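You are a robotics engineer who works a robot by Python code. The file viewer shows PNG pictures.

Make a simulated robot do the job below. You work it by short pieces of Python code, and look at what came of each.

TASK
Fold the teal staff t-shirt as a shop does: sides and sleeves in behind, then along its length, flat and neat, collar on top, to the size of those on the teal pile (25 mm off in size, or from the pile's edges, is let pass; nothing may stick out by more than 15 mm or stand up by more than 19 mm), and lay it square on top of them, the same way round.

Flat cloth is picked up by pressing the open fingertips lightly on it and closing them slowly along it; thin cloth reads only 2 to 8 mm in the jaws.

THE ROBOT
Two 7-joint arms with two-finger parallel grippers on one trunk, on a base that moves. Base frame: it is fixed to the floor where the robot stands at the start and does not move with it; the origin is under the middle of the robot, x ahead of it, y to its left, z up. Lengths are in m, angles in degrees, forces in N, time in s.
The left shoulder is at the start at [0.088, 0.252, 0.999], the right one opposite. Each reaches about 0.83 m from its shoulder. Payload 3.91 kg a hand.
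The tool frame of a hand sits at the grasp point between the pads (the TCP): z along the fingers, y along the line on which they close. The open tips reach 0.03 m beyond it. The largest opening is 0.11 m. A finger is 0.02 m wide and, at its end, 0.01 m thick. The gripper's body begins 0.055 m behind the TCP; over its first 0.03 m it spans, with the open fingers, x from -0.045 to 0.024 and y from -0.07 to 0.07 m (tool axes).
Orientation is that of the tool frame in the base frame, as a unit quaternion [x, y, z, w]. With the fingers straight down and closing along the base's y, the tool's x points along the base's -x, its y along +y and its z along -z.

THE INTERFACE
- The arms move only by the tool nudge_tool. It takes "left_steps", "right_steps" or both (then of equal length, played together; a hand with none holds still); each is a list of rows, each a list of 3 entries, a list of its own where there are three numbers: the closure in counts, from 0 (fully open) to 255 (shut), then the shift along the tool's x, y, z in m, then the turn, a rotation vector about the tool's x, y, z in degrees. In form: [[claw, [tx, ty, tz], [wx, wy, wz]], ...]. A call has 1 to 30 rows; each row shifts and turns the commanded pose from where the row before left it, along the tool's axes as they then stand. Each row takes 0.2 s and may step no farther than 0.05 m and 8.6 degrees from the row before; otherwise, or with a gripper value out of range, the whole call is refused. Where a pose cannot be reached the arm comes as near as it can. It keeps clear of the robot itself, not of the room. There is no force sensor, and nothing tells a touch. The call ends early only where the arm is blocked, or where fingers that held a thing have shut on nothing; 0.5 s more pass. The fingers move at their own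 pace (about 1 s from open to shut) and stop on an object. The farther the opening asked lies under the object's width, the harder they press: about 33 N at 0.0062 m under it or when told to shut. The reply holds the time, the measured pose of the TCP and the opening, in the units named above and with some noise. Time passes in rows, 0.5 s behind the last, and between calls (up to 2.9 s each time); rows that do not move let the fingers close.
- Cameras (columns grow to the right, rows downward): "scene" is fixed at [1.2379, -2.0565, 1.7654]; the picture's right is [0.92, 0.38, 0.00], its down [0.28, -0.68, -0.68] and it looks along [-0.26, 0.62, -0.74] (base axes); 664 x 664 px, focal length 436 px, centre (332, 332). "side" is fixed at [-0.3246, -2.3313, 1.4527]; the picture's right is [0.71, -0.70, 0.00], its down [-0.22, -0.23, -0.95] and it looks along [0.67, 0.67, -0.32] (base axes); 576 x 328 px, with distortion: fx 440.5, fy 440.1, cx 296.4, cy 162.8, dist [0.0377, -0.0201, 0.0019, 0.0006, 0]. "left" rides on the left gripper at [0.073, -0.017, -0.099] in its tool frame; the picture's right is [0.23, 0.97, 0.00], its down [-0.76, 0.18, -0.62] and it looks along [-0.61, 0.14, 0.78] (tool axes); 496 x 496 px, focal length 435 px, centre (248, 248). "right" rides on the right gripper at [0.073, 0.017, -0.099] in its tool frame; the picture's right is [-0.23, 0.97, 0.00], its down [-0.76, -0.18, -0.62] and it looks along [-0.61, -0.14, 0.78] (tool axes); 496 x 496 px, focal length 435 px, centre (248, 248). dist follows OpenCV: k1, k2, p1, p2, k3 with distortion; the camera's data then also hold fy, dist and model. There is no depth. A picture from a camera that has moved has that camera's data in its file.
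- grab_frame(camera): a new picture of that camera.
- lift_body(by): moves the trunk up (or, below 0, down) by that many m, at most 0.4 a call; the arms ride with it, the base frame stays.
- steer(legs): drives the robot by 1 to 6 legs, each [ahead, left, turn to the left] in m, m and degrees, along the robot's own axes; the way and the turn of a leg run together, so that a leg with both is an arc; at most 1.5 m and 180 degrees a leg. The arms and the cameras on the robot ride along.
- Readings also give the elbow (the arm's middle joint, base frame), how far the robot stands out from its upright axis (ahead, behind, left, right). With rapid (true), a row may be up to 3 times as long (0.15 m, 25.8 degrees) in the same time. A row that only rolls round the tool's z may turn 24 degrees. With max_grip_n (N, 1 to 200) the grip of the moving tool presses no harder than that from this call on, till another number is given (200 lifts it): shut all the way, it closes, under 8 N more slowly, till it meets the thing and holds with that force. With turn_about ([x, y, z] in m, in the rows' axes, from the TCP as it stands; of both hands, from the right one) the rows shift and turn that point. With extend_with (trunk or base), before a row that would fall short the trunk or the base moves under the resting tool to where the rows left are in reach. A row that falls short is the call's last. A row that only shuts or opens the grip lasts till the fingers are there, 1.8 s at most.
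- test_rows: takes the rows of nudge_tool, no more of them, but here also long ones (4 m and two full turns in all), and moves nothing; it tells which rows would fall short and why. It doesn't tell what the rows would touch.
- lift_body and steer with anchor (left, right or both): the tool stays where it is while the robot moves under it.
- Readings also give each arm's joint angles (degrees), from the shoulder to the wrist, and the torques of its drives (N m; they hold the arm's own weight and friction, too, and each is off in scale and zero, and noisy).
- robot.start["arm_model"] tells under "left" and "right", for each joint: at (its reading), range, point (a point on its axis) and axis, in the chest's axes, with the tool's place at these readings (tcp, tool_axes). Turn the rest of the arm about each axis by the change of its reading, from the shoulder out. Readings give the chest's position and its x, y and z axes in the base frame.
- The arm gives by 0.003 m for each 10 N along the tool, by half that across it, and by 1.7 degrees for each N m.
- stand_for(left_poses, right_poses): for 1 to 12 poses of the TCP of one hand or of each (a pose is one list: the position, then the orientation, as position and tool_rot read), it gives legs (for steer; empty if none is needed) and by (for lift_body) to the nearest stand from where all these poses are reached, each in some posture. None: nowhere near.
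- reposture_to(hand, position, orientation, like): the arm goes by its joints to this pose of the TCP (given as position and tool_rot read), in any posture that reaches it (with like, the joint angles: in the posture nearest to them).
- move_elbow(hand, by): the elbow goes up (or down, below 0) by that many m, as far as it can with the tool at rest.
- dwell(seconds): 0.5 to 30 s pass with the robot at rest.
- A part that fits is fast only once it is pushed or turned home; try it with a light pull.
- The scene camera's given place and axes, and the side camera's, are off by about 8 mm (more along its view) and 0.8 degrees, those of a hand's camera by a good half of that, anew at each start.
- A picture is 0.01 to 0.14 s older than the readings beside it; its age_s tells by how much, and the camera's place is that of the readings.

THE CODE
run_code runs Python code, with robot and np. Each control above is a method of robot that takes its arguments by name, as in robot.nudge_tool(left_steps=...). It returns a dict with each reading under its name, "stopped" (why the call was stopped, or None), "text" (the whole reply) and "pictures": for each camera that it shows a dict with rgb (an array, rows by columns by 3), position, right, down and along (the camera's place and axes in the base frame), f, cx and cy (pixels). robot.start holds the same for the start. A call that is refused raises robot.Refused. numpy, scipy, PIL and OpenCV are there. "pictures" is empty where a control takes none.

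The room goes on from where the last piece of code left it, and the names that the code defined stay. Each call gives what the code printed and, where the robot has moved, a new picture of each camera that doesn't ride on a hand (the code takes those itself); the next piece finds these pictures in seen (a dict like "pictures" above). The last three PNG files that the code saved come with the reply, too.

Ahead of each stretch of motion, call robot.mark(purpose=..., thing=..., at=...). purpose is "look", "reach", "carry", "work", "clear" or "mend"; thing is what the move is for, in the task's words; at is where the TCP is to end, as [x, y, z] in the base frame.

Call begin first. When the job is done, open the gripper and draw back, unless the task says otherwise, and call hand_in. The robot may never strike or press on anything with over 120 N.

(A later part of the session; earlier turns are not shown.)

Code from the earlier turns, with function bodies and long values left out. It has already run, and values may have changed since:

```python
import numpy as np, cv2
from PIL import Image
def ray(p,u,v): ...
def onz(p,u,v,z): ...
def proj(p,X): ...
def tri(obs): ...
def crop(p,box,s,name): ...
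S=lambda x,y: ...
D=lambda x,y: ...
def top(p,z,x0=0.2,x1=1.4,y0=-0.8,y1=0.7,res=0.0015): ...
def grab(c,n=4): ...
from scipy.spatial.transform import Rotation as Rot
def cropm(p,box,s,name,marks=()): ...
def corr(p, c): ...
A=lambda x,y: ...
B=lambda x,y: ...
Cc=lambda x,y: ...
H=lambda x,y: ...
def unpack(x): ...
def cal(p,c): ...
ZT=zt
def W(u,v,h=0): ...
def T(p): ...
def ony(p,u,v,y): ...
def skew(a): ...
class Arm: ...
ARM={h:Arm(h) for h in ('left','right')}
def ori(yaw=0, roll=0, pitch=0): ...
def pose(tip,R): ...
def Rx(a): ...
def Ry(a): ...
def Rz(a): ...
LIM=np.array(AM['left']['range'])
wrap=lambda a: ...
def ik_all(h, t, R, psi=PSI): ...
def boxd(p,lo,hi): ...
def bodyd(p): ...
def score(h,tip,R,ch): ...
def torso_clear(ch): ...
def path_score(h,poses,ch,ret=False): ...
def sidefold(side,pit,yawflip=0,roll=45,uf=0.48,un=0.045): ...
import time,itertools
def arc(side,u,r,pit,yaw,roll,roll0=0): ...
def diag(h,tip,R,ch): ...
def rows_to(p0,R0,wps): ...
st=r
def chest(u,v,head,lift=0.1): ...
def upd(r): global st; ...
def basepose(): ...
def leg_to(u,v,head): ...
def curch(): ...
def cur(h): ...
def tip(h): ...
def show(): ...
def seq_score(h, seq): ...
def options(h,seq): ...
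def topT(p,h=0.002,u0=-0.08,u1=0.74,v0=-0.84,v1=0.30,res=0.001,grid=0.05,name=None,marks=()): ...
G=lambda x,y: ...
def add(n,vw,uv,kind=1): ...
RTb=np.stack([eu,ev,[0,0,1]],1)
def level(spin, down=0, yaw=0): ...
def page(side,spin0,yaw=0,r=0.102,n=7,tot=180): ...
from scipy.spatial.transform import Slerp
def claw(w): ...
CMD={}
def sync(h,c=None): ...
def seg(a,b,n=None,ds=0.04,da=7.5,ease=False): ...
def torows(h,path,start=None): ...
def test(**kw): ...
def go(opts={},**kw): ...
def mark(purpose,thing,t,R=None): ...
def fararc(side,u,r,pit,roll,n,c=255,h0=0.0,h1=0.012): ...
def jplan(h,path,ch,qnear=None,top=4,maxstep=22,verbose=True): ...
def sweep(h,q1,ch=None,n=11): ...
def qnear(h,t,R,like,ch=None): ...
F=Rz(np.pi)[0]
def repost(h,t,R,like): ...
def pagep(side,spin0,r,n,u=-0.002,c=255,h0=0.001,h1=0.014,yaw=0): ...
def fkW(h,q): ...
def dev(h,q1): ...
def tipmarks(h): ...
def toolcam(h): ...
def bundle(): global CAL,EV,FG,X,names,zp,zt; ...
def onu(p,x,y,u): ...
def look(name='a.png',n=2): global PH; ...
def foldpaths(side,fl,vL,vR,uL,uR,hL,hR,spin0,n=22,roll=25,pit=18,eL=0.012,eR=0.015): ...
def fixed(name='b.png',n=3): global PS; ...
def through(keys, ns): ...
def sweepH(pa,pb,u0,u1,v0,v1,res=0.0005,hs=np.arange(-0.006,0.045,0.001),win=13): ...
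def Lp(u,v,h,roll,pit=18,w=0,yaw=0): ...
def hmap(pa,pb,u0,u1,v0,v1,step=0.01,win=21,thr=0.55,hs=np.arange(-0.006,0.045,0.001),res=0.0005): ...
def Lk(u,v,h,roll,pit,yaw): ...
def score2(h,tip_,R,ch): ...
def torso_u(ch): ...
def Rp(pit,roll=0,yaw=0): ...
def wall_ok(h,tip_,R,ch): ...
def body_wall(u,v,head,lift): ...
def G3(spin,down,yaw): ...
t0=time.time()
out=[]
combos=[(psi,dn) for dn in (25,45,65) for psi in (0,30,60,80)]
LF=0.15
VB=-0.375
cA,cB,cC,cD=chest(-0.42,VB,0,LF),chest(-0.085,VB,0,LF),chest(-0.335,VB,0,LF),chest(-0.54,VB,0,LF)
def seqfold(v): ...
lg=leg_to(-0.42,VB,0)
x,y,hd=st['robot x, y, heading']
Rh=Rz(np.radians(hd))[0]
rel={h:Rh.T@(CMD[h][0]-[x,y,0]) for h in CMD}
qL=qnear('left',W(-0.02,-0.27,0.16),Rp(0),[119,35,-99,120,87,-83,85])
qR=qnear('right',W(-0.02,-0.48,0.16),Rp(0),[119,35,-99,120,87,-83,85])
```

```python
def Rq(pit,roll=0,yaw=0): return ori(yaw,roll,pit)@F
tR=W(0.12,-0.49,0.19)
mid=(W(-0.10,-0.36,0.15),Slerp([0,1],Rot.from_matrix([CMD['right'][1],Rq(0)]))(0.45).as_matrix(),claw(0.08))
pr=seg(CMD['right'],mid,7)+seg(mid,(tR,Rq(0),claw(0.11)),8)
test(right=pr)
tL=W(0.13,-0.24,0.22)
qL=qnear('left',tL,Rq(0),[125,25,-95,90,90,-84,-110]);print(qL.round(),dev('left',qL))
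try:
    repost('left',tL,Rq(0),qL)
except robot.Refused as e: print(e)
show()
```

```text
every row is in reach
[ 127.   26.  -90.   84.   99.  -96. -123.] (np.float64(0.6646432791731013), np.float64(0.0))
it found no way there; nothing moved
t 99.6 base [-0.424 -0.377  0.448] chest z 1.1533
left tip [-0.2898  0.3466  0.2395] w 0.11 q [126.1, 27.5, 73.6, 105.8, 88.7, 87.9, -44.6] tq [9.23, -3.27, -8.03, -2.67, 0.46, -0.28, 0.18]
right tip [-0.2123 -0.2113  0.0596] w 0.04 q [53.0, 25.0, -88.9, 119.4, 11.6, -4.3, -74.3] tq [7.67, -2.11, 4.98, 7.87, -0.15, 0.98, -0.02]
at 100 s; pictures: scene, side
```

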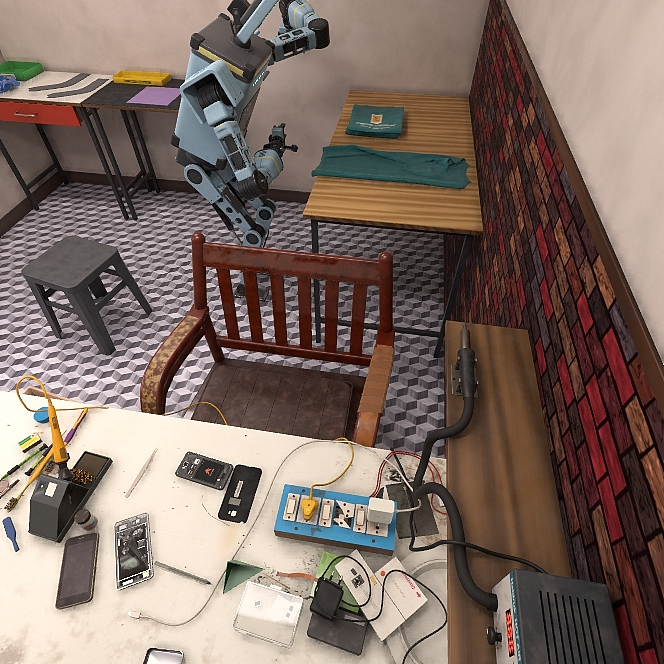

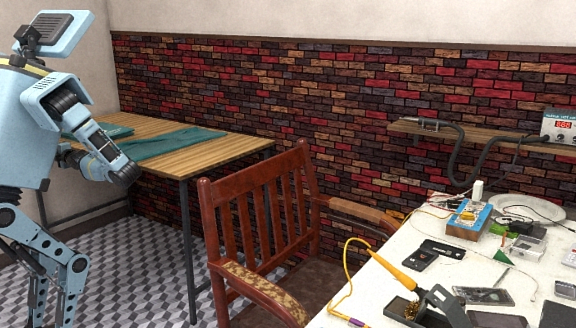

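```python
def leginfo(h,qa,qb,n=13):
    c,A_=curch();Pp=[];ok=1
    for s in np.linspace(0,1,n):
        t,R,ps,ax=ARM[h].fk(np.radians(qa+(qb-qa)*s));Pp.append(c+A_@t);tp=T(c+A_@(t+0.03*R[:,2]))
        ok=min(ok,0.43-tp[1],tp[2]-0.12,bodyd(t)-0.1,bodyd(ps[5])-0.08,T(c+A_@ps[3])[2]-0.15)
    Pp=np.array(Pp);a,b=Pp[0],Pp[-1];k=np.clip((Pp-a)@(b-a)/((b-a)@(b-a)),0,1)
    return np.linalg.norm(Pp-a-k[:,None]*(b-a),axis=1).max(),min(a[2],b[2])-Pp[:,2].min(),ok,np.linalg.norm(np.diff(Pp,axis=0),axis=1).sum()
from scipy.optimize import minimize
q0=np.array(st['left_joint angles'])
def cst(q):
    c=0
    for a,b in ((q0,q),(q,qL)):
        d,sk,ok,L=leginfo('left',a,b);c+=L+30*max(0,d-0.16)+30*max(0,sk-0.03)+30*max(0,-ok)+0.002*np.abs(b-a).max()
    return c+0.1*np.maximum(0,np.maximum(LIM[:,0]+12-q,q-LIM[:,1]+12)).sum()+0.1*max(0,25-q[3])
best=[]
for qi in ([105,30,-5,35,95,0,-85],[95,30,20,40,95,-30,-85],[100,35,-40,40,95,30,-85]):
    r_=minimize(cst,np.array(qi,float),method='Nelder-Mead',options=dict(maxfev=700,initial_simplex=np.array(qi,float)+np.vstack([np.zeros(7),np.eye(7)*15])));best.append((r_.fun,r_.x))
    print(round(r_.fun,2),r_.x.round(),np.round(leginfo('left',q0,r_.x),2),np.round(leginfo('left',r_.x,qL),2),T(fkW('left',r_.x)[0]).round(2),(RTb.T@fkW('left',r_.x)[1][:,2]).round(2))
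```

```text
4.28 [108. -11.   6.  25. -17.  90. -44.] [0.23 0.   0.08 0.97] [0.16 0.   0.1  0.76] [ 0.19 -0.25  0.6 ] [-0.31 -0.11  0.94]
4.14 [ 40.  48.  73. 124. 151. -32. -62.] [0.23 0.   0.   0.7 ] [0.16 0.   0.   0.85] [-0.27  0.12  0.65] [ 0.17 -0.41  0.9 ]
3.5 [ 127.  -11.   63.   25.  -68.   82. -106.] [0.17 0.   0.08 0.9 ] [0.18 0.   0.1  1.03] [ 0.2  -0.13  0.73] [-0.23 -0.06  0.97]
at 100 s; pictures: none, as the robot has not moved
```

```python
def leginfo(h,qa,qb,n=9):
    c,A_=curch();Pp=[];ok=1
    for s in np.linspace(0,1,n):
        t,R,ps,ax=ARM[h].fk(np.radians(qa+(qb-qa)*s));Pp.append(c+A_@t);tp=T(c+A_@(t+0.03*R[:,2]));el=T(c+A_@ps[3])
        ok=min(ok,0.45-tp[1],max(tp[2]-0.12,-tp[0]-0.1),bodyd(t)-0.1,bodyd(ps[5])-0.08,max(el[2]-0.12,-el[0]-0.08))
    Pp=np.array(Pp);a,b=Pp[0],Pp[-1];k=np.clip((Pp-a)@(b-a)/((b-a)@(b-a)),0,1)
    return np.linalg.norm(Pp-a-k[:,None]*(b-a),axis=1).max(),min(a[2],b[2])-Pp[:,2].min(),ok,np.linalg.norm(np.diff(Pp,axis=0),axis=1).sum()
def cst(q):
    c=0
    for a,b in ((q0,q),(q,qL)):
        d,sk,ok,L=leginfo('left',a,b);c+=L+15*max(0,d-0.175)+15*max(0,sk-0.03)+15*max(0,-ok)+0.002*np.abs(b-a).max()
    return c+0.1*np.maximum(0,np.maximum(LIM[:,0]+10-q,q-LIM[:,1]+10)).sum()+0.1*max(0,18-q[3])
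rng=np.random.default_rng(1)
S0=[np.array([rng.uniform(50,140),rng.uniform(0,60),rng.uniform(-90,80),rng.uniform(18,90),rng.uniform(20,150),rng.uniform(-90,90),-85]) for i in range(2500)]
S0.sort(key=cst);best=[]
for qi in S0[:5]:
    r_=minimize(cst,qi,method='Nelder-Mead',options=dict(maxfev=500,initial_simplex=qi+np.vstack([np.zeros(7),np.eye(7)*8])));best.append((r_.fun,r_.x))
    print(round(r_.fun,2),r_.x.round(),np.round(leginfo('left',q0,r_.x),2),np.round(leginfo('left',r_.x,qL),2),T(fkW('left',r_.x)[0]).round(2),(RTb.T@fkW('left',r_.x)[1][:,2]).round(2))
```

```text
1.89 [ 25.  24.  22. 128.  51.  48. -91.] [0.17 0.   0.05 0.56] [0.17 0.01 0.04 0.84] [-0.09  0.1   0.44] [0.03 0.25 0.97]
1.89 [  19.   25.   38.  133.   94.   32. -139.] [0.16 0.   0.07 0.5 ] [0.17 0.   0.04 0.92] [-0.1   0.21  0.44] [0.27 0.51 0.82]
1.9 [ 27.  30.  14. 134.  63.  59. -78.] [0.17 0.   0.06 0.57] [0.17 0.01 0.05 0.82] [-0.12  0.08  0.46] [-0.1   0.34  0.94]
1.89 [ 26.  21.  22. 126.  44.  45. -86.] [0.17 0.   0.05 0.57] [0.17 0.01 0.04 0.84] [-0.08  0.09  0.44] [0.06 0.22 0.97]
1.88 [ 22.  20.  29. 133.  53.  34. -96.] [0.17 0.   0.05 0.56] [0.17 0.01 0.04 0.85] [-0.09  0.11  0.45] [0.17 0.26 0.95]
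at 100 s; pictures: none, as the robot has not moved
```

```python
qm=best[4][1];tm,Rm=fkW('left',qm)
mark('reach','teal staff t-shirt, hem end of the folded strip',tL,Rq(0))
try:
    repost('left',tm,Rm,qm);show()
    repost('left',tL,Rq(0),qL);show()
    go(right=pr);show()
    look();fixed()
    a=topT(PH['left'],h=0.008,u0=-0.08,u1=0.3,v0=-0.58,v1=-0.12,res=0.0005,grid=0.02);b=topT(PH['right'],h=0.008,u0=-0.08,u1=0.3,v0=-0.58,v1=-0.12,res=0.0005,grid=0.02)
    im=Image.new('RGB',(a.width*2,a.height));im.paste(a,(0,0));im.paste(b,(a.width,0));im.save('c.png')
except robot.Refused as e: print(e)
```

```text
it found no way there; nothing moved
at 100 s; pictures: scene, side
```

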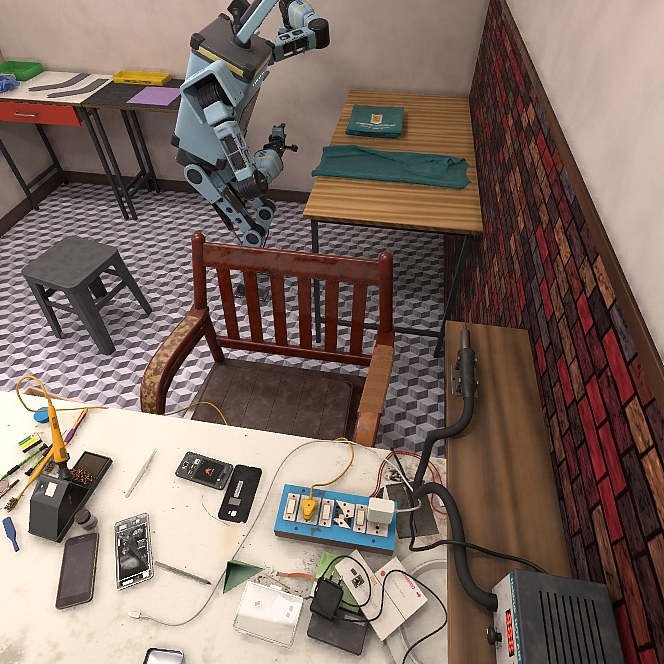

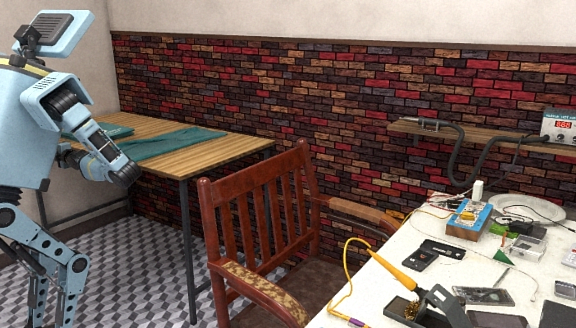

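```python
def cst2(x,dm=0.13):
    qs=[q0]+list(x.reshape(-1,7))+[qL];c=0
    for a,b in zip(qs[:-1],qs[1:]):
        d,sk,ok,L=leginfo('left',a,b,7);c+=L+15*max(0,d-dm)+15*max(0,sk-0.02)+15*max(0,-ok)+0.002*np.abs(b-a).max()
    for q in qs[1:-1]: c+=0.1*np.maximum(0,np.maximum(LIM[:,0]+15-q,q-LIM[:,1]+25)).sum()+0.1*max(0,25-q[3])
    return c
best2=[]
for x0_ in ([85,28,60,95,85,40,-70, 75,22,-15,85,80,-25,-100],[100,30,60,55,85,30,-70, 100,25,-40,45,90,-25,-100]):
    x0_=np.array(x0_,float)
    r_=minimize(cst2,x0_,method='Powell',options=dict(maxfev=2500,xtol=1,ftol=1e-3));x=r_.x.reshape(2,7);best2.append((r_.fun,x))
    print(round(r_.fun,2),x.round())
    for a,b in ((q0,x[0]),(x[0],x[1]),(x[1],qL)): print('   ',np.round(leginfo('left',a,b),2),T(fkW('left',b)[0]).round(2),(RTb.T@fkW('left',b)[1][:,2]).round(2))
# the same reach by rows, in the present posture
p=seg(CMD['left'],(W(0.1,0.15,0.24),Rq(0,0,50),0),7);p+=seg(p[-1],(tL,Rq(0),0),8);test(left=p)
```

```text
1.59 [[  51.   -2.   26.  119.   45.   34. -119.]
 [  77.   66.  -27.  111.  113.  -33.  -60.]]
    [0.13 0.   0.04 0.49] [-0.03  0.14  0.44] [-0.04  0.62  0.79]
    [0.13 0.   0.09 0.43] [ 0.14 -0.12  0.41] [ 0.64 -0.77 -0.01]
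    [0.02 0.   0.1  0.25] [ 0.13 -0.24  0.22] [ 0. -0. -1.]
1.63 [[ 75.  14.  26. 101.  75.  40. -94.]
 [ 55.  80.  -4.  99. 139. -26. -37.]]
    [0.13 0.   0.03 0.5 ] [-0.01  0.27  0.54] [-0.15  0.77  0.62]
    [0.09 0.   0.03 0.31] [0.15 0.08 0.47] [ 0.85 -0.5   0.17]
    [0.04 0.01 0.1  0.43] [ 0.13 -0.24  0.22] [ 0. -0. -1.]
left hand would fall short: row 9, 10, 11, 12, 13, 14, 15 (row 9: the arm would meet the robot's body; short by 0.011 m and 1.0 degrees; another posture of the arm reaches the last pose; with extend_with the robot looks for a place from which the rows are in reach)
at 100 s; pictures: scene, side
```

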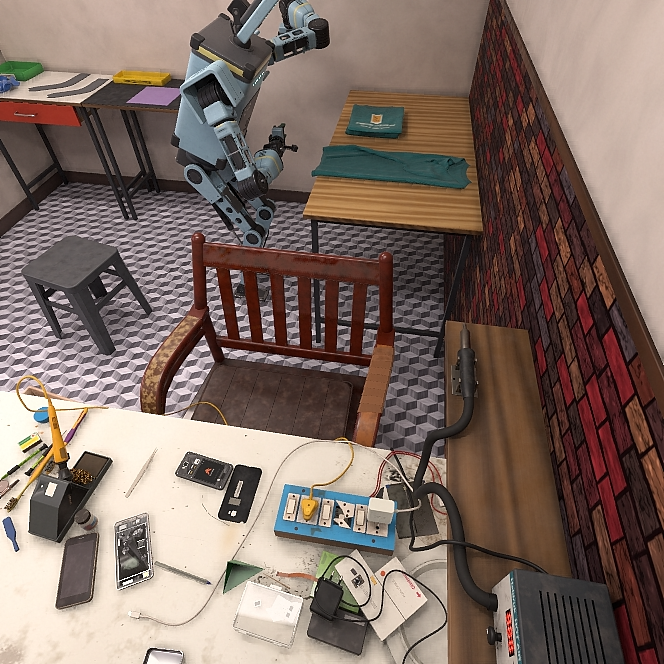

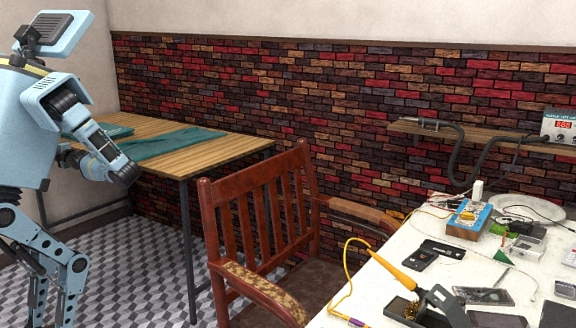

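```python
def tryq(h,q):
    t,R=fkW(h,np.array(q,float))
    try: repost(h,t,R,q);print('ok',np.round(q),st[h+'_joint angles'],st['time_s']);return True
    except robot.Refused as e: print('refused',np.round(q),e);return False
def tryL():
    try: repost('left',tL,Rq(0),qL);print('at goal',st['left_joint angles'],st['time_s']);return True
    except robot.Refused as e: print('goal refused');return False
x=best2[1][1]
if tryq('left',x[0]):
    if not tryL():
        if tryq('left',x[1]): tryL()
show()
```

```text
refused [ 75.  14.  26. 101.  75.  40. -94.] it found no way there; nothing moved
t 99.6 base [-0.424 -0.377  0.448] chest z 1.1533
left tip [-0.2898  0.3466  0.2395] w 0.11 q [126.1, 27.5, 73.6, 105.8, 88.7, 87.9, -44.6] tq [9.23, -3.27, -8.03, -2.67, 0.46, -0.28, 0.18]
right tip [-0.2123 -0.2113  0.0596] w 0.04 q [53.0, 25.0, -88.9, 119.4, 11.6, -4.3, -74.3] tq [7.67, -2.11, 4.98, 7.87, -0.15, 0.98, -0.02]
at 100 s; pictures: scene, side
```

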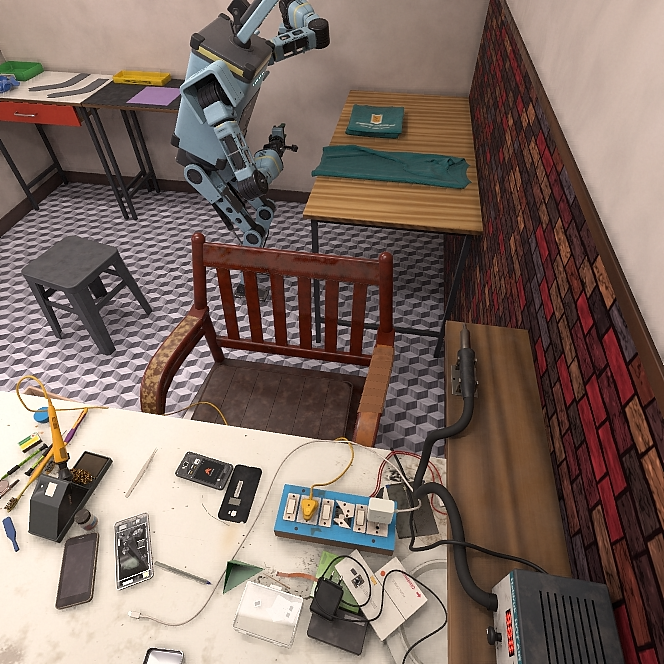

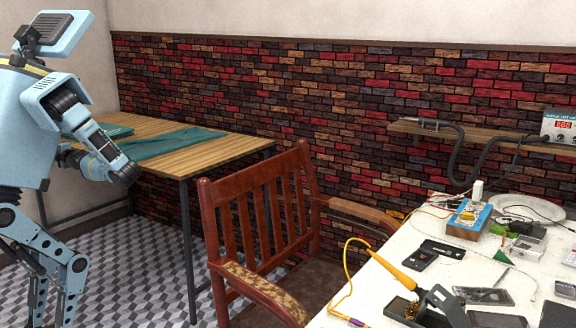

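```python
def cst3(q):
    d,sk,ok,L=leginfo('left',q,qL);t,R=fkW('left',q);tp=T(t)
    c=L+15*max(0,d-0.13)+15*max(0,sk-0.02)+15*max(0,-ok)+np.linalg.norm(t-CMD['left'][0])+10*max(0,tp[1]-0.22)
    c+=0.004*np.degrees(Rot.from_matrix(CMD['left'][1].T@R).magnitude())
    return c+0.1*(max(0,40-q[2])+max(0,15-q[5])+max(0,30-q[3])+max(0,8-q[1])+max(0,q[3]-115))
outs=[]
for qi in ([90,15,45,60,60,20,-80],[70,15,45,85,90,20,-90],[100,15,60,45,110,25,-90]):
    r_=minimize(cst3,np.array(qi,float),method='Powell',options=dict(maxfev=1500,xtol=1,ftol=1e-3));q=r_.x;t,R=fkW('left',q);outs.append(q)
    print(round(r_.fun,2),q.round(),np.round(leginfo('left',q,qL),2),T(t).round(2),(RTb.T@R[:,2]).round(2),np.degrees(Rot.from_matrix(CMD['left'][1].T@R).magnitude()).round())
    test(left=seg(CMD['left'],(t,R,0)))
```

```text
3.21 [  52.   78.   40.  115. -102.   60.   96.] [0.23 0.   0.1  0.81] [0.01 0.12 0.62] [ 0.99 -0.1   0.14] 99.0
left hand would fall short: row 14 (row 14: the arm would meet the robot's body; short by 0.015 m and 3.0 degrees; another posture of the arm reaches the last pose; with extend_with the robot looks for a place from which the rows are in reach)
1.73 [   9.   35.   39.  115.   45.   15. -136.] [0.13 0.02 0.07 0.77] [0.01 0.22 0.34] [0.73 0.2  0.65] 125.0
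left hand would fall short: row 15, 16, 17 (row 15: joint 1, 6 at its end (1 is at the shoulder); short by 0.009 m and 4.0 degrees; another posture of the arm reaches the last pose; with extend_with the robot looks for a place from which the rows are in reach)
4.74 [ 77.  11.  40.  34. -27.  15. 228.] [0.32 0.   0.   0.93] [0.35 0.22 0.12] [0.85 0.51 0.13] 90.0
left hand would fall short: row 11, 12, 13, 14, 15, 16, 17 (row 11: joint 5 at its end (1 is at the shoulder); short by 0.011 m and 2.0 degrees; another posture of the arm reaches the last pose; with extend_with the robot looks for a place from which the rows are in reach)
at 100 s; pictures: scene, side
```

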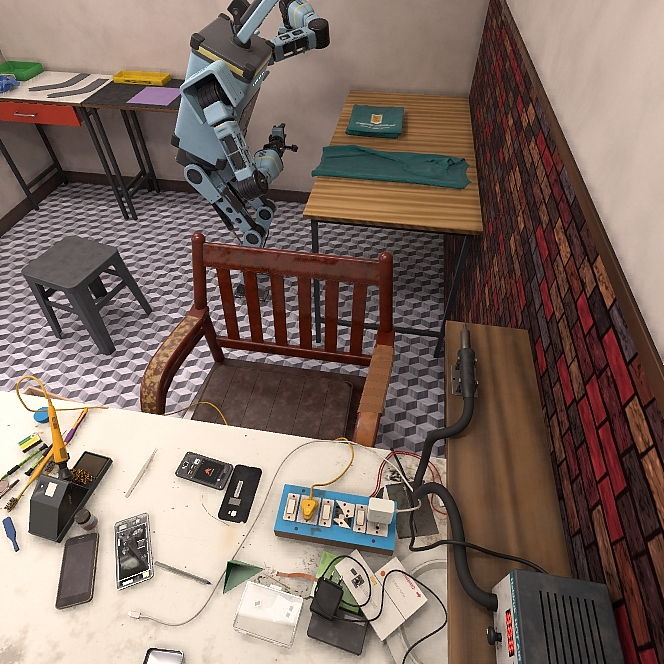

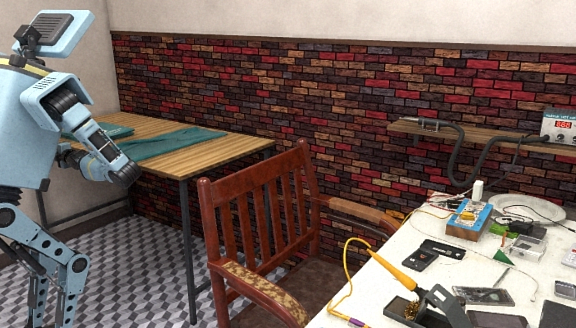

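```python
pl=seg(CMD['left'],(W(0.13,0.21,0.26),CMD['left'][1],0),15,ease=True)
test(left=pl,right=pr)
go(left=pl,right=pr);show();look()
P9=PH
topT(PH['left'],h=0.03,u0=0.0,u1=0.42,v0=-0.14,v1=0.32,res=0.0004,grid=0.02,name='b.png')
topT(PH['right'],h=0.008,u0=-0.08,u1=0.3,v0=-0.62,v1=-0.16,res=0.0004,grid=0.02,name='c.png')
```

```text
every row is in reach
left err mm [ 0.1 -1.  -0.1] deg [ 0.2 -0.1  0. ] tip [0.1301 0.209  0.2599] w 0.11 tq [21.43, -1.65, -6.63, -0.21, 0.27, -0.36, 0.12]
right err mm [-0.4 -1.   0.1] deg [ 0.  -0.1 -0.2] tip [ 0.1196 -0.491   0.1901] w 0.11 tq [19.04, 0.19, 8.58, -1.36, -0.2, 0.07, 0.04]
t 103.0 base [-0.424 -0.377  0.448] chest z 1.1532
left tip [0.1301 0.209  0.2599] w 0.11 q [121.1, 0.3, 72.2, 60.4, 86.8, 94.9, 28.1] tq [21.43, -1.65, -6.63, -0.21, 0.27, -0.36, 0.12]
right tip [ 0.1196 -0.491   0.1901] w 0.11 q [135.3, 25.1, -106.3, 87.7, 107.9, -83.2, -120.7] tq [19.04, 0.19, 8.58, -1.36, -0.2, 0.07, 0.04]
at 103 s; pictures: scene, side, a.png, b.png, c.png
```

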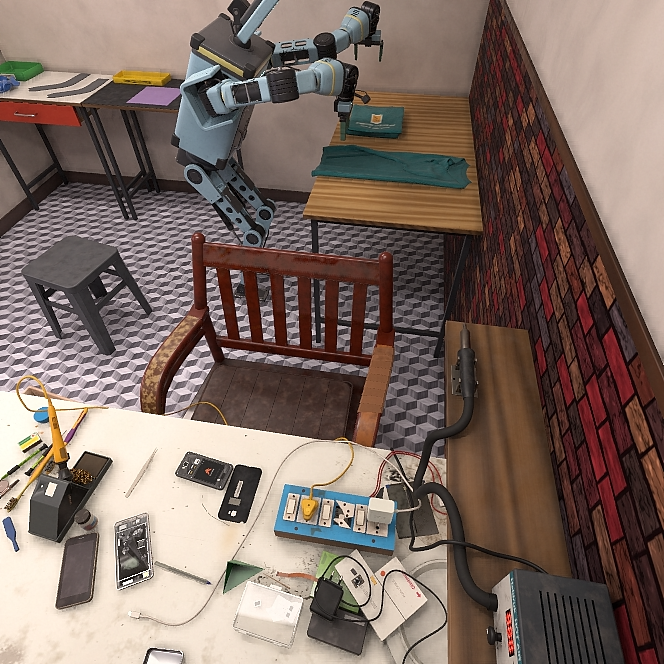

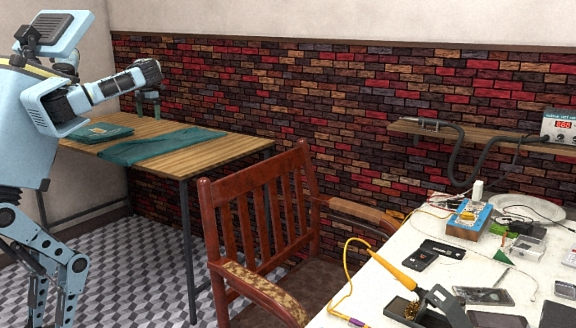

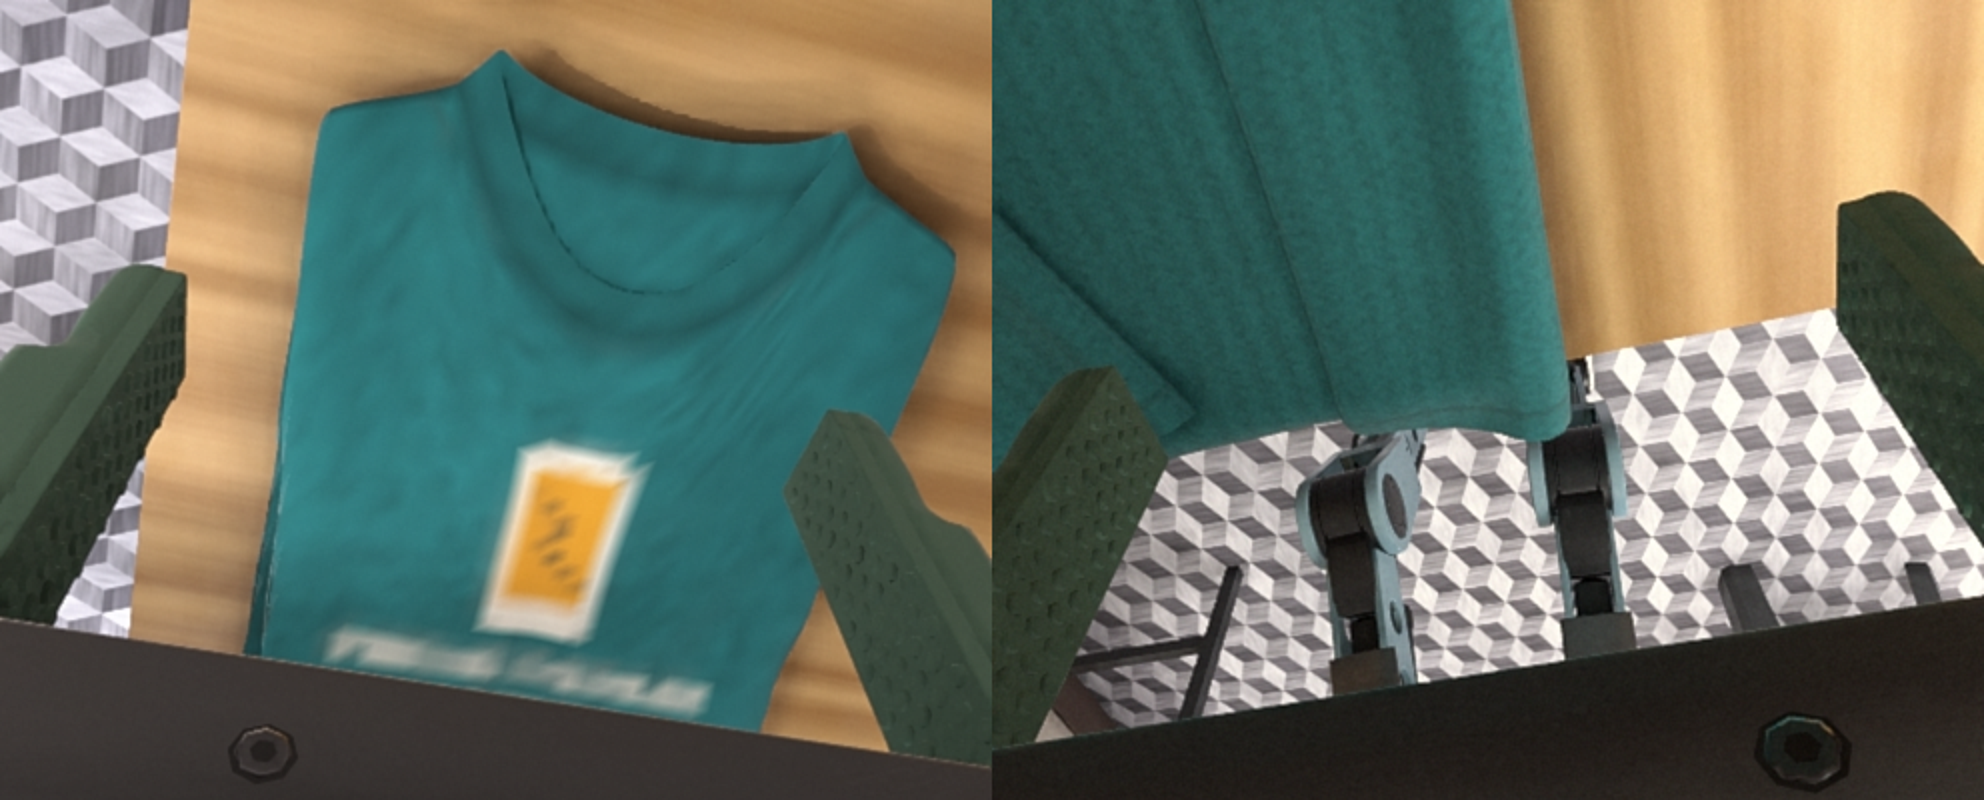

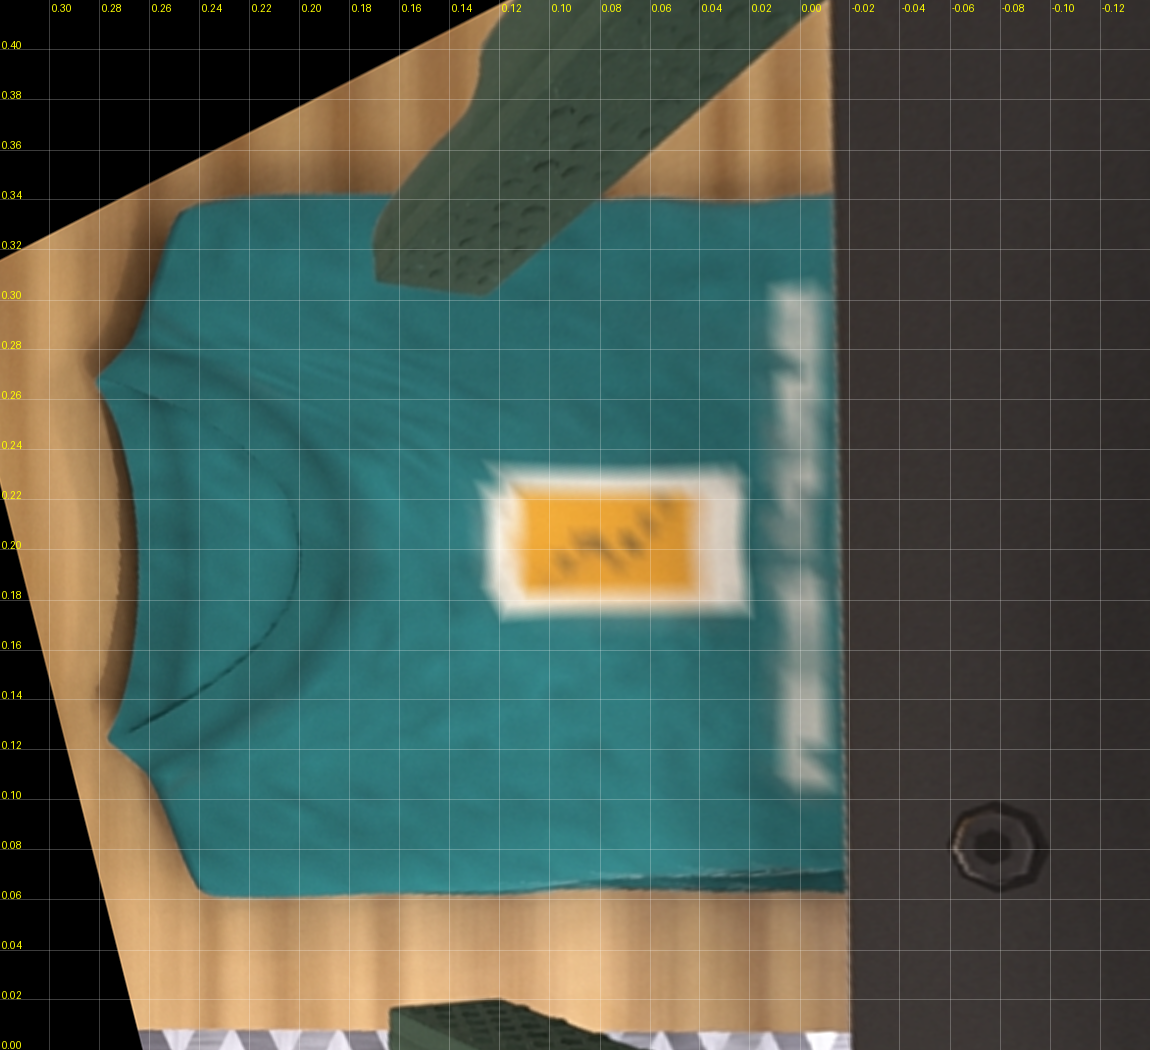

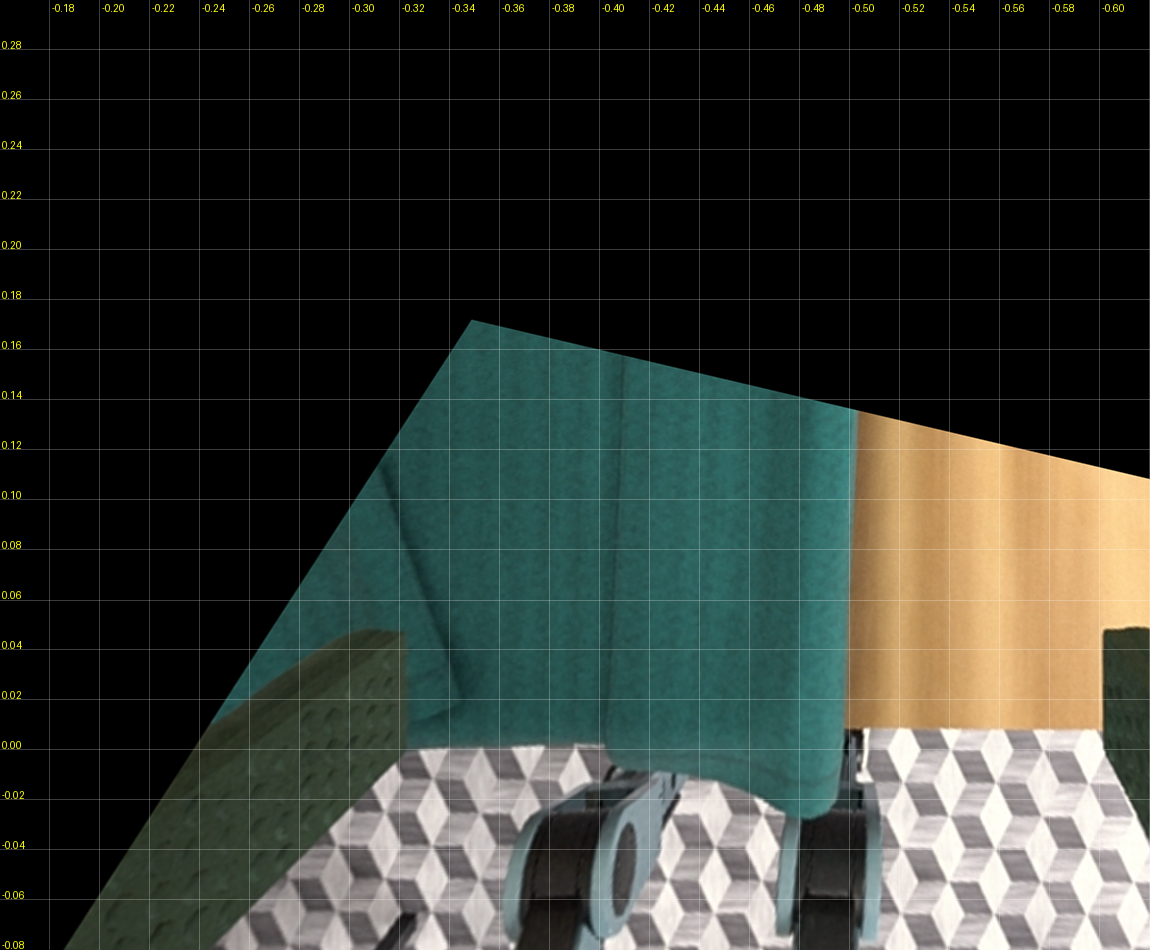

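```python
q0=np.array(st['left_joint angles'])
if not tryL():
    def cst4(q,dm=0.15):
        c=0
        for a,b in ((q0,q),(q,qL)):
            d,sk,ok,L=leginfo('left',a,b);c+=L+15*max(0,d-dm)+15*max(0,sk-0.02)+15*max(0,-ok)+0.002*np.abs(b-a).max()
            c+=15*max(0,max(T(fkW('left',a+(b-a)*s)[0])[1] for s in (.25,.5,.75,1))-0.30)
        return c+0.1*np.maximum(0,np.maximum(LIM[:,0]+20-q,q-LIM[:,1]+20)).sum()
    S0=[np.array([rng.uniform(40,140),rng.uniform(0,60),rng.uniform(-90,80),rng.uniform(22,110),rng.uniform(20,140),rng.uniform(-90,90),-50]) for i in range(1500)]
    S0.sort(key=cst4);best4=[]
    for qi in S0[:4]:
        r_=minimize(cst4,qi,method='Nelder-Mead',options=dict(maxfev=400,initial_simplex=qi+np.vstack([np.zeros(7),np.eye(7)*8])));best4.append((r_.fun,r_.x))
        print(round(r_.fun,2),r_.x.round(),np.round(leginfo('left',q0,r_.x),2),np.round(leginfo('left',r_.x,qL),2),T(fkW('left',r_.x)[0]).round(2),(RTb.T@fkW('left',r_.x)[1][:,2]).round(2))
```

```text
at goal [125.8, 26.4, -87.7, 83.6, 98.1, -97.6, -122.8] 113.0
at 113 s; pictures: scene, side
```

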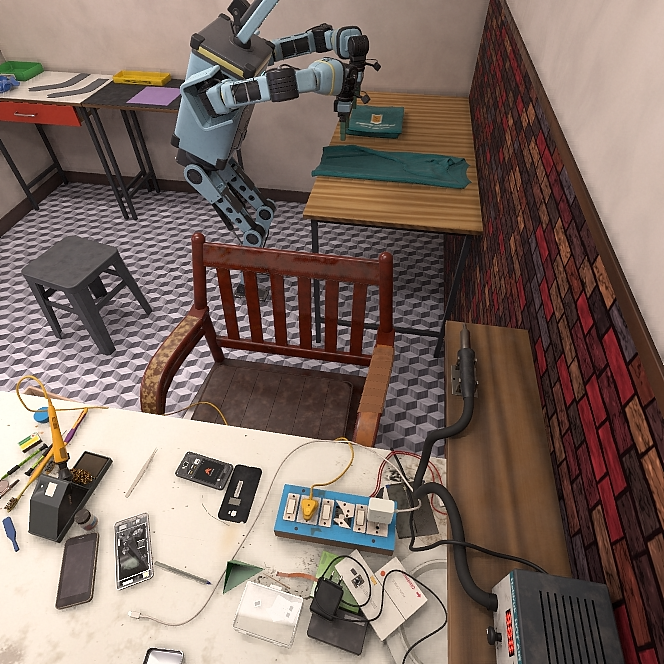

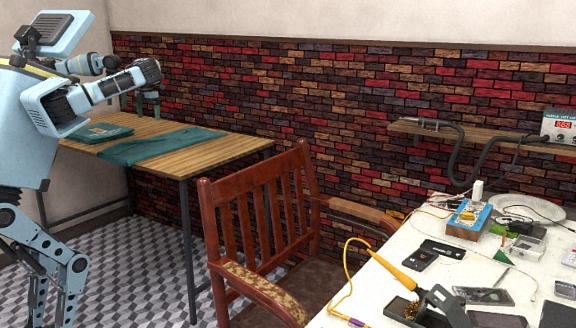

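```python
look(); fixed()
```

```text
at 113 s; pictures: a.png, b.png
```

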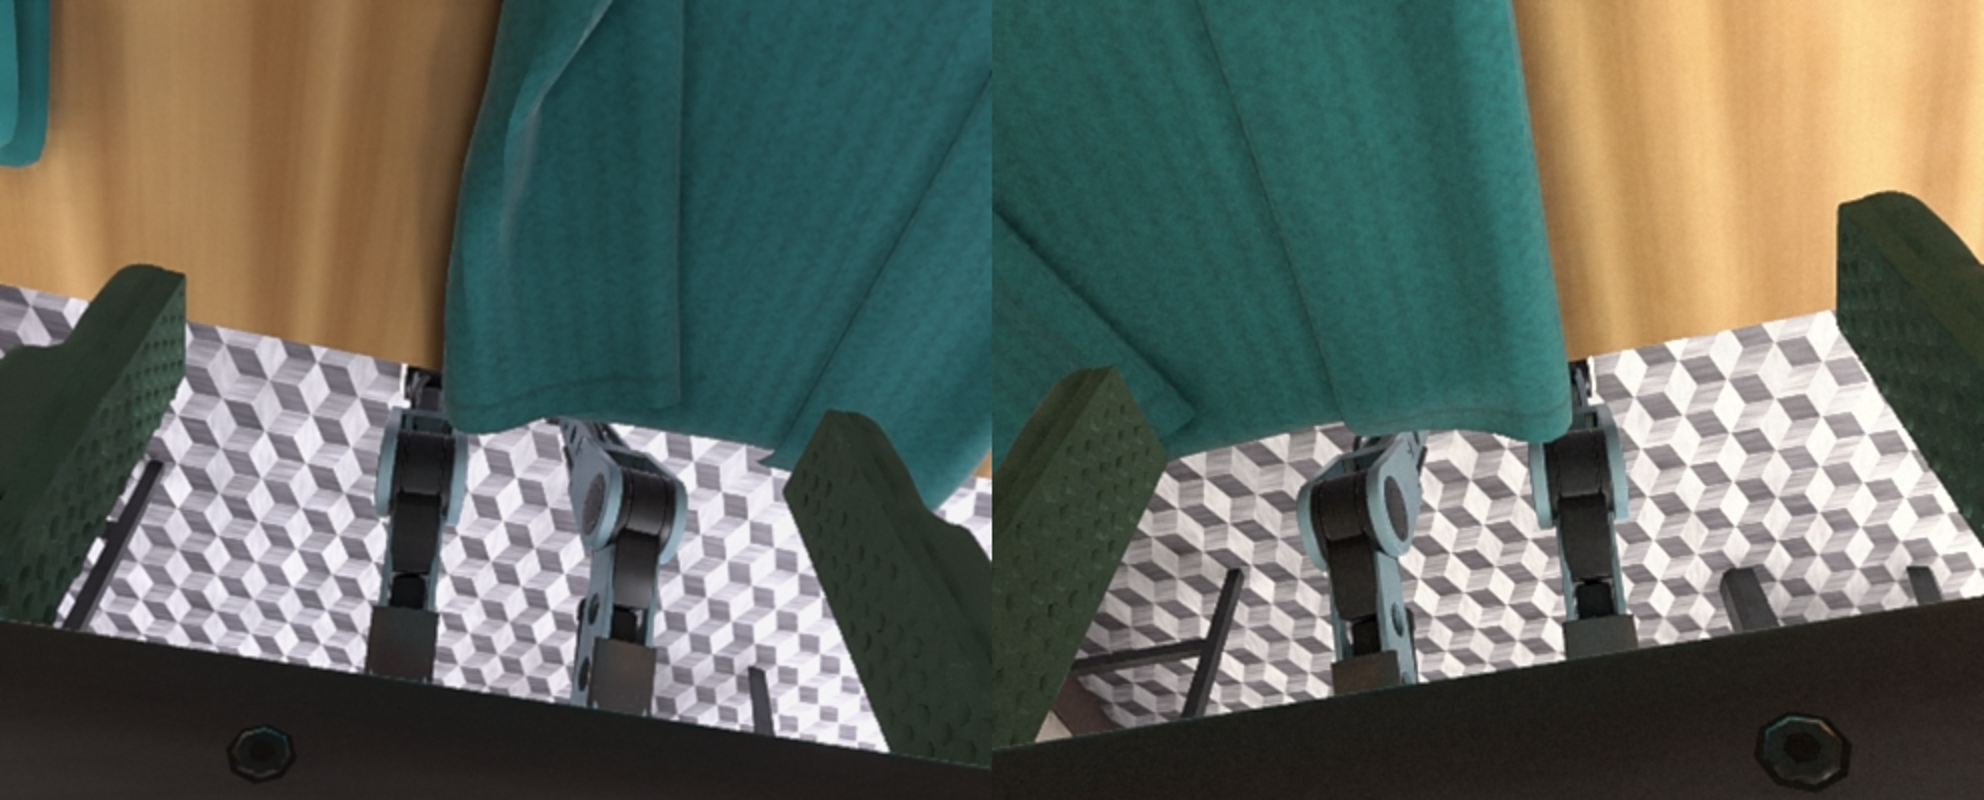

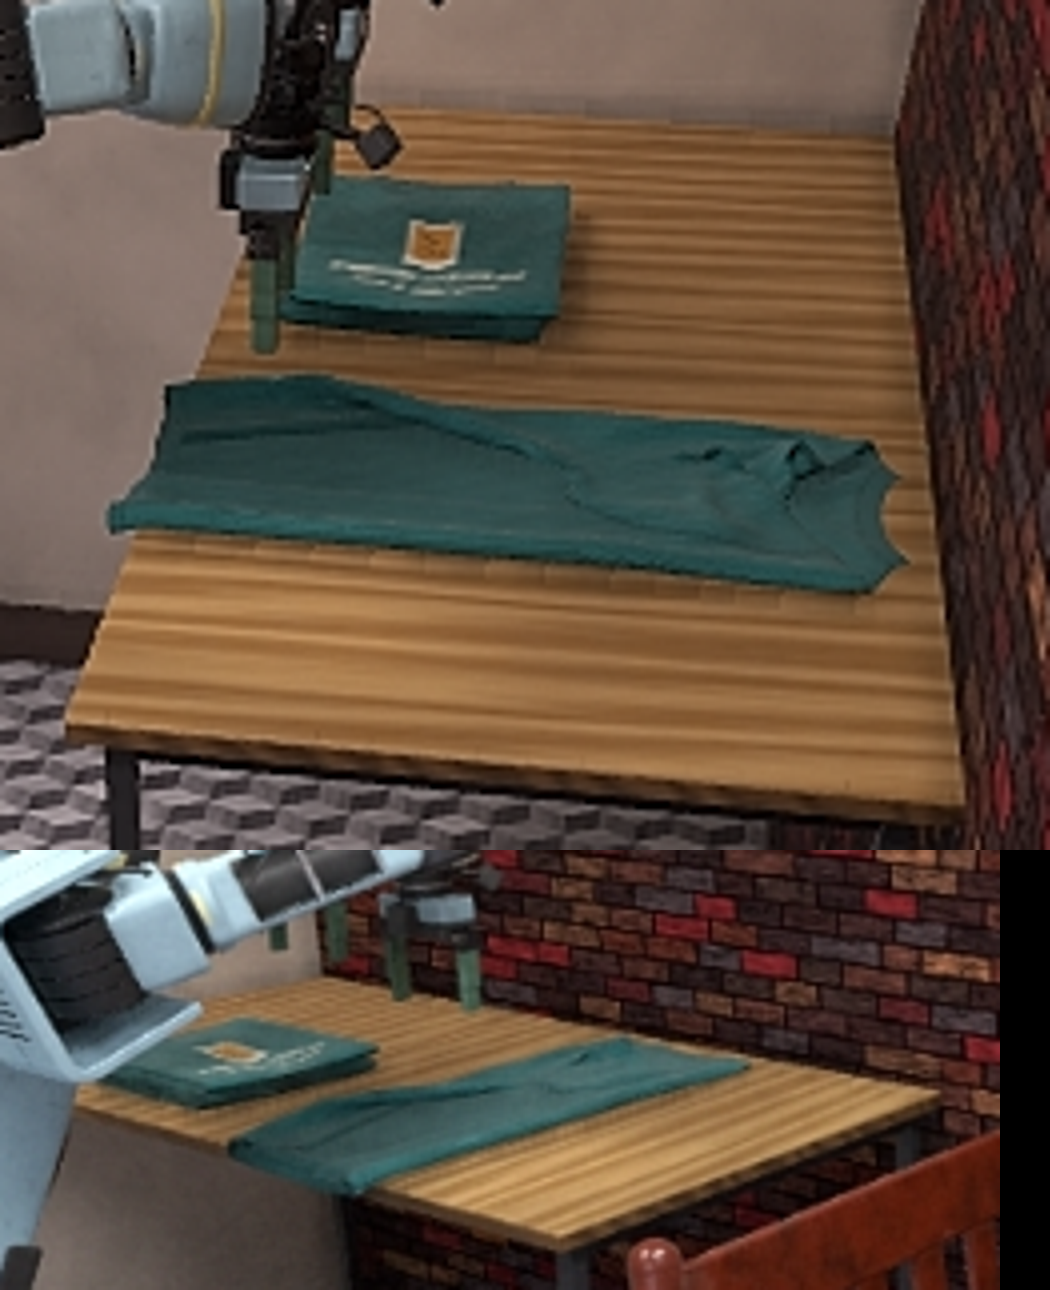

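```python
a=topT(PH['left'],0.005,-0.06,0.30,-0.54,-0.18,0.0005,0.02)
b=topT(PH['right'],0.005,-0.06,0.30,-0.54,-0.18,0.0005,0.02)
im=Image.new('RGB',(a.width*2,a.height));im.paste(a,(0,0));im.paste(b,(a.width,0));im.save('a.png')
hmap(PH['left'],PH['right'],-0.04,0.22,-0.44,-0.21,hs=np.arange(-0.02,0.06,0.001))
# silhouette in scene camera
p=PS['scene']
for x,y in [(165,386),(230,378),(280,376),(320,374),(350,382),(400,392),(450,402),(500,407),(600,412)]:
    px=(290+x/5,70+y/5)
    print((x,y),[T(onz(p,*px,ZT+h)).round(3) for h in (0.01,0.02,0.03,0.04)])
```

```text
-215 -225 -235 -245 -255 -265 -275 -285 -295 -305 -315 -325 -335 -345 -355 -365 -375 -385 -395 -405 -415 -425 -435
0.215    .    .    .    .    .    .    .    .    .    .    .    .    .    .    .    .    .    .    .    .    .    .    .
0.205    .    .    .    .    .    .    .    .    .    .    .    .    .    .    .    .    .    .    .    .    .    .    .
0.195    .    .    .    .    .    .    .    .    .    .    .    .    .    .    .    .    .    .    .    .    .    .    .
0.185    .    .    .    .    .    .    .    .    .    .    .    .    .    .    .    .    .    .    .    .    .    .    .
0.175    .    .    .    .    .    .    .    .    .    .    .    .    .    .    .    .    .    .   54   39    .    .    .
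0.165    .    .    .    .    .    .    .    .    .    .    .    .    .    .    .    .    .   54    .    .    .   11    .
0.155    .    .    .    .    .    .    .    .    .    .    .    .    .    .    .    .    .    .    .   27    .    .    .
0.145    .    .    .    .    .    .    .    .    .    .    .    .    .    .    .    .    .    .   -9   11    .   -3    .
0.135    .    .    .    .    .    .    .    .    .    .    .    .    .    .    .    .    .    .    .    .    .    .    .
0.125    .    .    .    .    .    .    .    .    .    .    .    .    .    .    .    .    .    .    .    .    .    .    .
0.115    .    .    .    .    .    .    .    .    .    .    .    .    .    .    .    .    .    .    .    .    .    .    .
0.105    .    .    .    .    .    .    .    .    .    .   12    .   32    .    .    .    .    .    .   12    .    .    .
0.095    .    .    .    .    .    .    .    .    .    .   13   12    .    .    .    .    .    .    .   12    .    .    .
0.085    .    .    .    .    .    .    .    .    .    .    .   12    .    .    .    .    .    .    .    .    .    .    .
0.075    .    .    .    .    .    .    .    .    .   28    .   12   13    .    .    .    .    .    .    .    .    .    .
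0.065    .    .    .    .    .    .    .    .    .    .    .   13   12    .    .    .    .    .    .   13   51    .    .
0.055    .    .    .    .    .    .    .    .    .    .    .    .   13    .    .    .    .    .    .    .    .    .    .
0.045    .    .    .    .    .    .    .    .    .    .    .    .   13   13    .    .    .    .    .   14    .    .    .
0.035    .    .    .    .    .    .    .    .    .    .    .    .    .   14   55   55   54    .   -5   14    .    .    .
0.025    .    .    .    .    .    .    .    .    .    .    .    .    .   39   38   37   37   37    .   14    .    .    .
0.015    .    .    .    .   54    .    .    .    .    .    .    .   23   22   21   20   20   20    .   15    .    .    .
0.005    .    .    .    .    .   31    .    .    .    .   18    .    .    .    .   44    .    2    2    1    .    .    .
-0.005    .    .    .   53    .    .    .    .    .    .  -11   39    .    .    .  -13  -10    9  -15    .    .    .    .
-0.015    .    .    .    .    .    .    .    .  -15    .    .   50    .    .    .   39    .    .    .    .    .  -11   53
-0.025    .    .    .    .    .    .    .  -20  -19    .    .   33   57   11   33    .    .    .    .    .    .    .    .
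-0.035    .    .    .    .    .    .    .    .   57   26    1    .    .    .    .    .    .    2    .    .   -2    .    7
(165, 386) [array([-0.022, -0.244,  0.01 ]), array([-0.018, -0.265,  0.02 ]), array([-0.014, -0.287,  0.03 ]), array([-0.01 , -0.308,  0.04 ])]
(230, 378) [array([ 0.037, -0.218,  0.01 ]), array([ 0.041, -0.239,  0.02 ]), array([ 0.044, -0.261,  0.03 ]), array([ 0.048, -0.282,  0.04 ])]
(280, 376) [array([ 0.084, -0.206,  0.01 ]), array([ 0.087, -0.227,  0.02 ]), array([ 0.09 , -0.249,  0.03 ]), array([ 0.093, -0.271,  0.04 ])]
(320, 374) [array([ 0.122, -0.195,  0.01 ]), array([ 0.125, -0.217,  0.02 ]), array([ 0.127, -0.239,  0.03 ]), array([ 0.13 , -0.261,  0.04 ])]
(350, 382) [array([ 0.153, -0.208,  0.01 ]), array([ 0.155, -0.229,  0.02 ]), array([ 0.158, -0.251,  0.03 ]), array([ 0.16 , -0.273,  0.04 ])]
(400, 392) [array([ 0.203, -0.221,  0.01 ]), array([ 0.205, -0.243,  0.02 ]), array([ 0.206, -0.264,  0.03 ]), array([ 0.208, -0.286,  0.04 ])]
(450, 402) [array([ 0.252, -0.235,  0.01 ]), array([ 0.253, -0.256,  0.02 ]), array([ 0.255, -0.277,  0.03 ]), array([ 0.256, -0.299,  0.04 ])]
(500, 407) [array([ 0.3  , -0.238,  0.01 ]), array([ 0.301, -0.259,  0.02 ]), array([ 0.302, -0.28 ,  0.03 ]), array([ 0.302, -0.301,  0.04 ])]
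(600, 412) [array([ 0.394, -0.233,  0.01 ]), array([ 0.394, -0.254,  0.02 ]), array([ 0.394, -0.276,  0.03 ]), array([ 0.393, -0.297,  0.04 ])]
at 113 s; pictures: a.png
```

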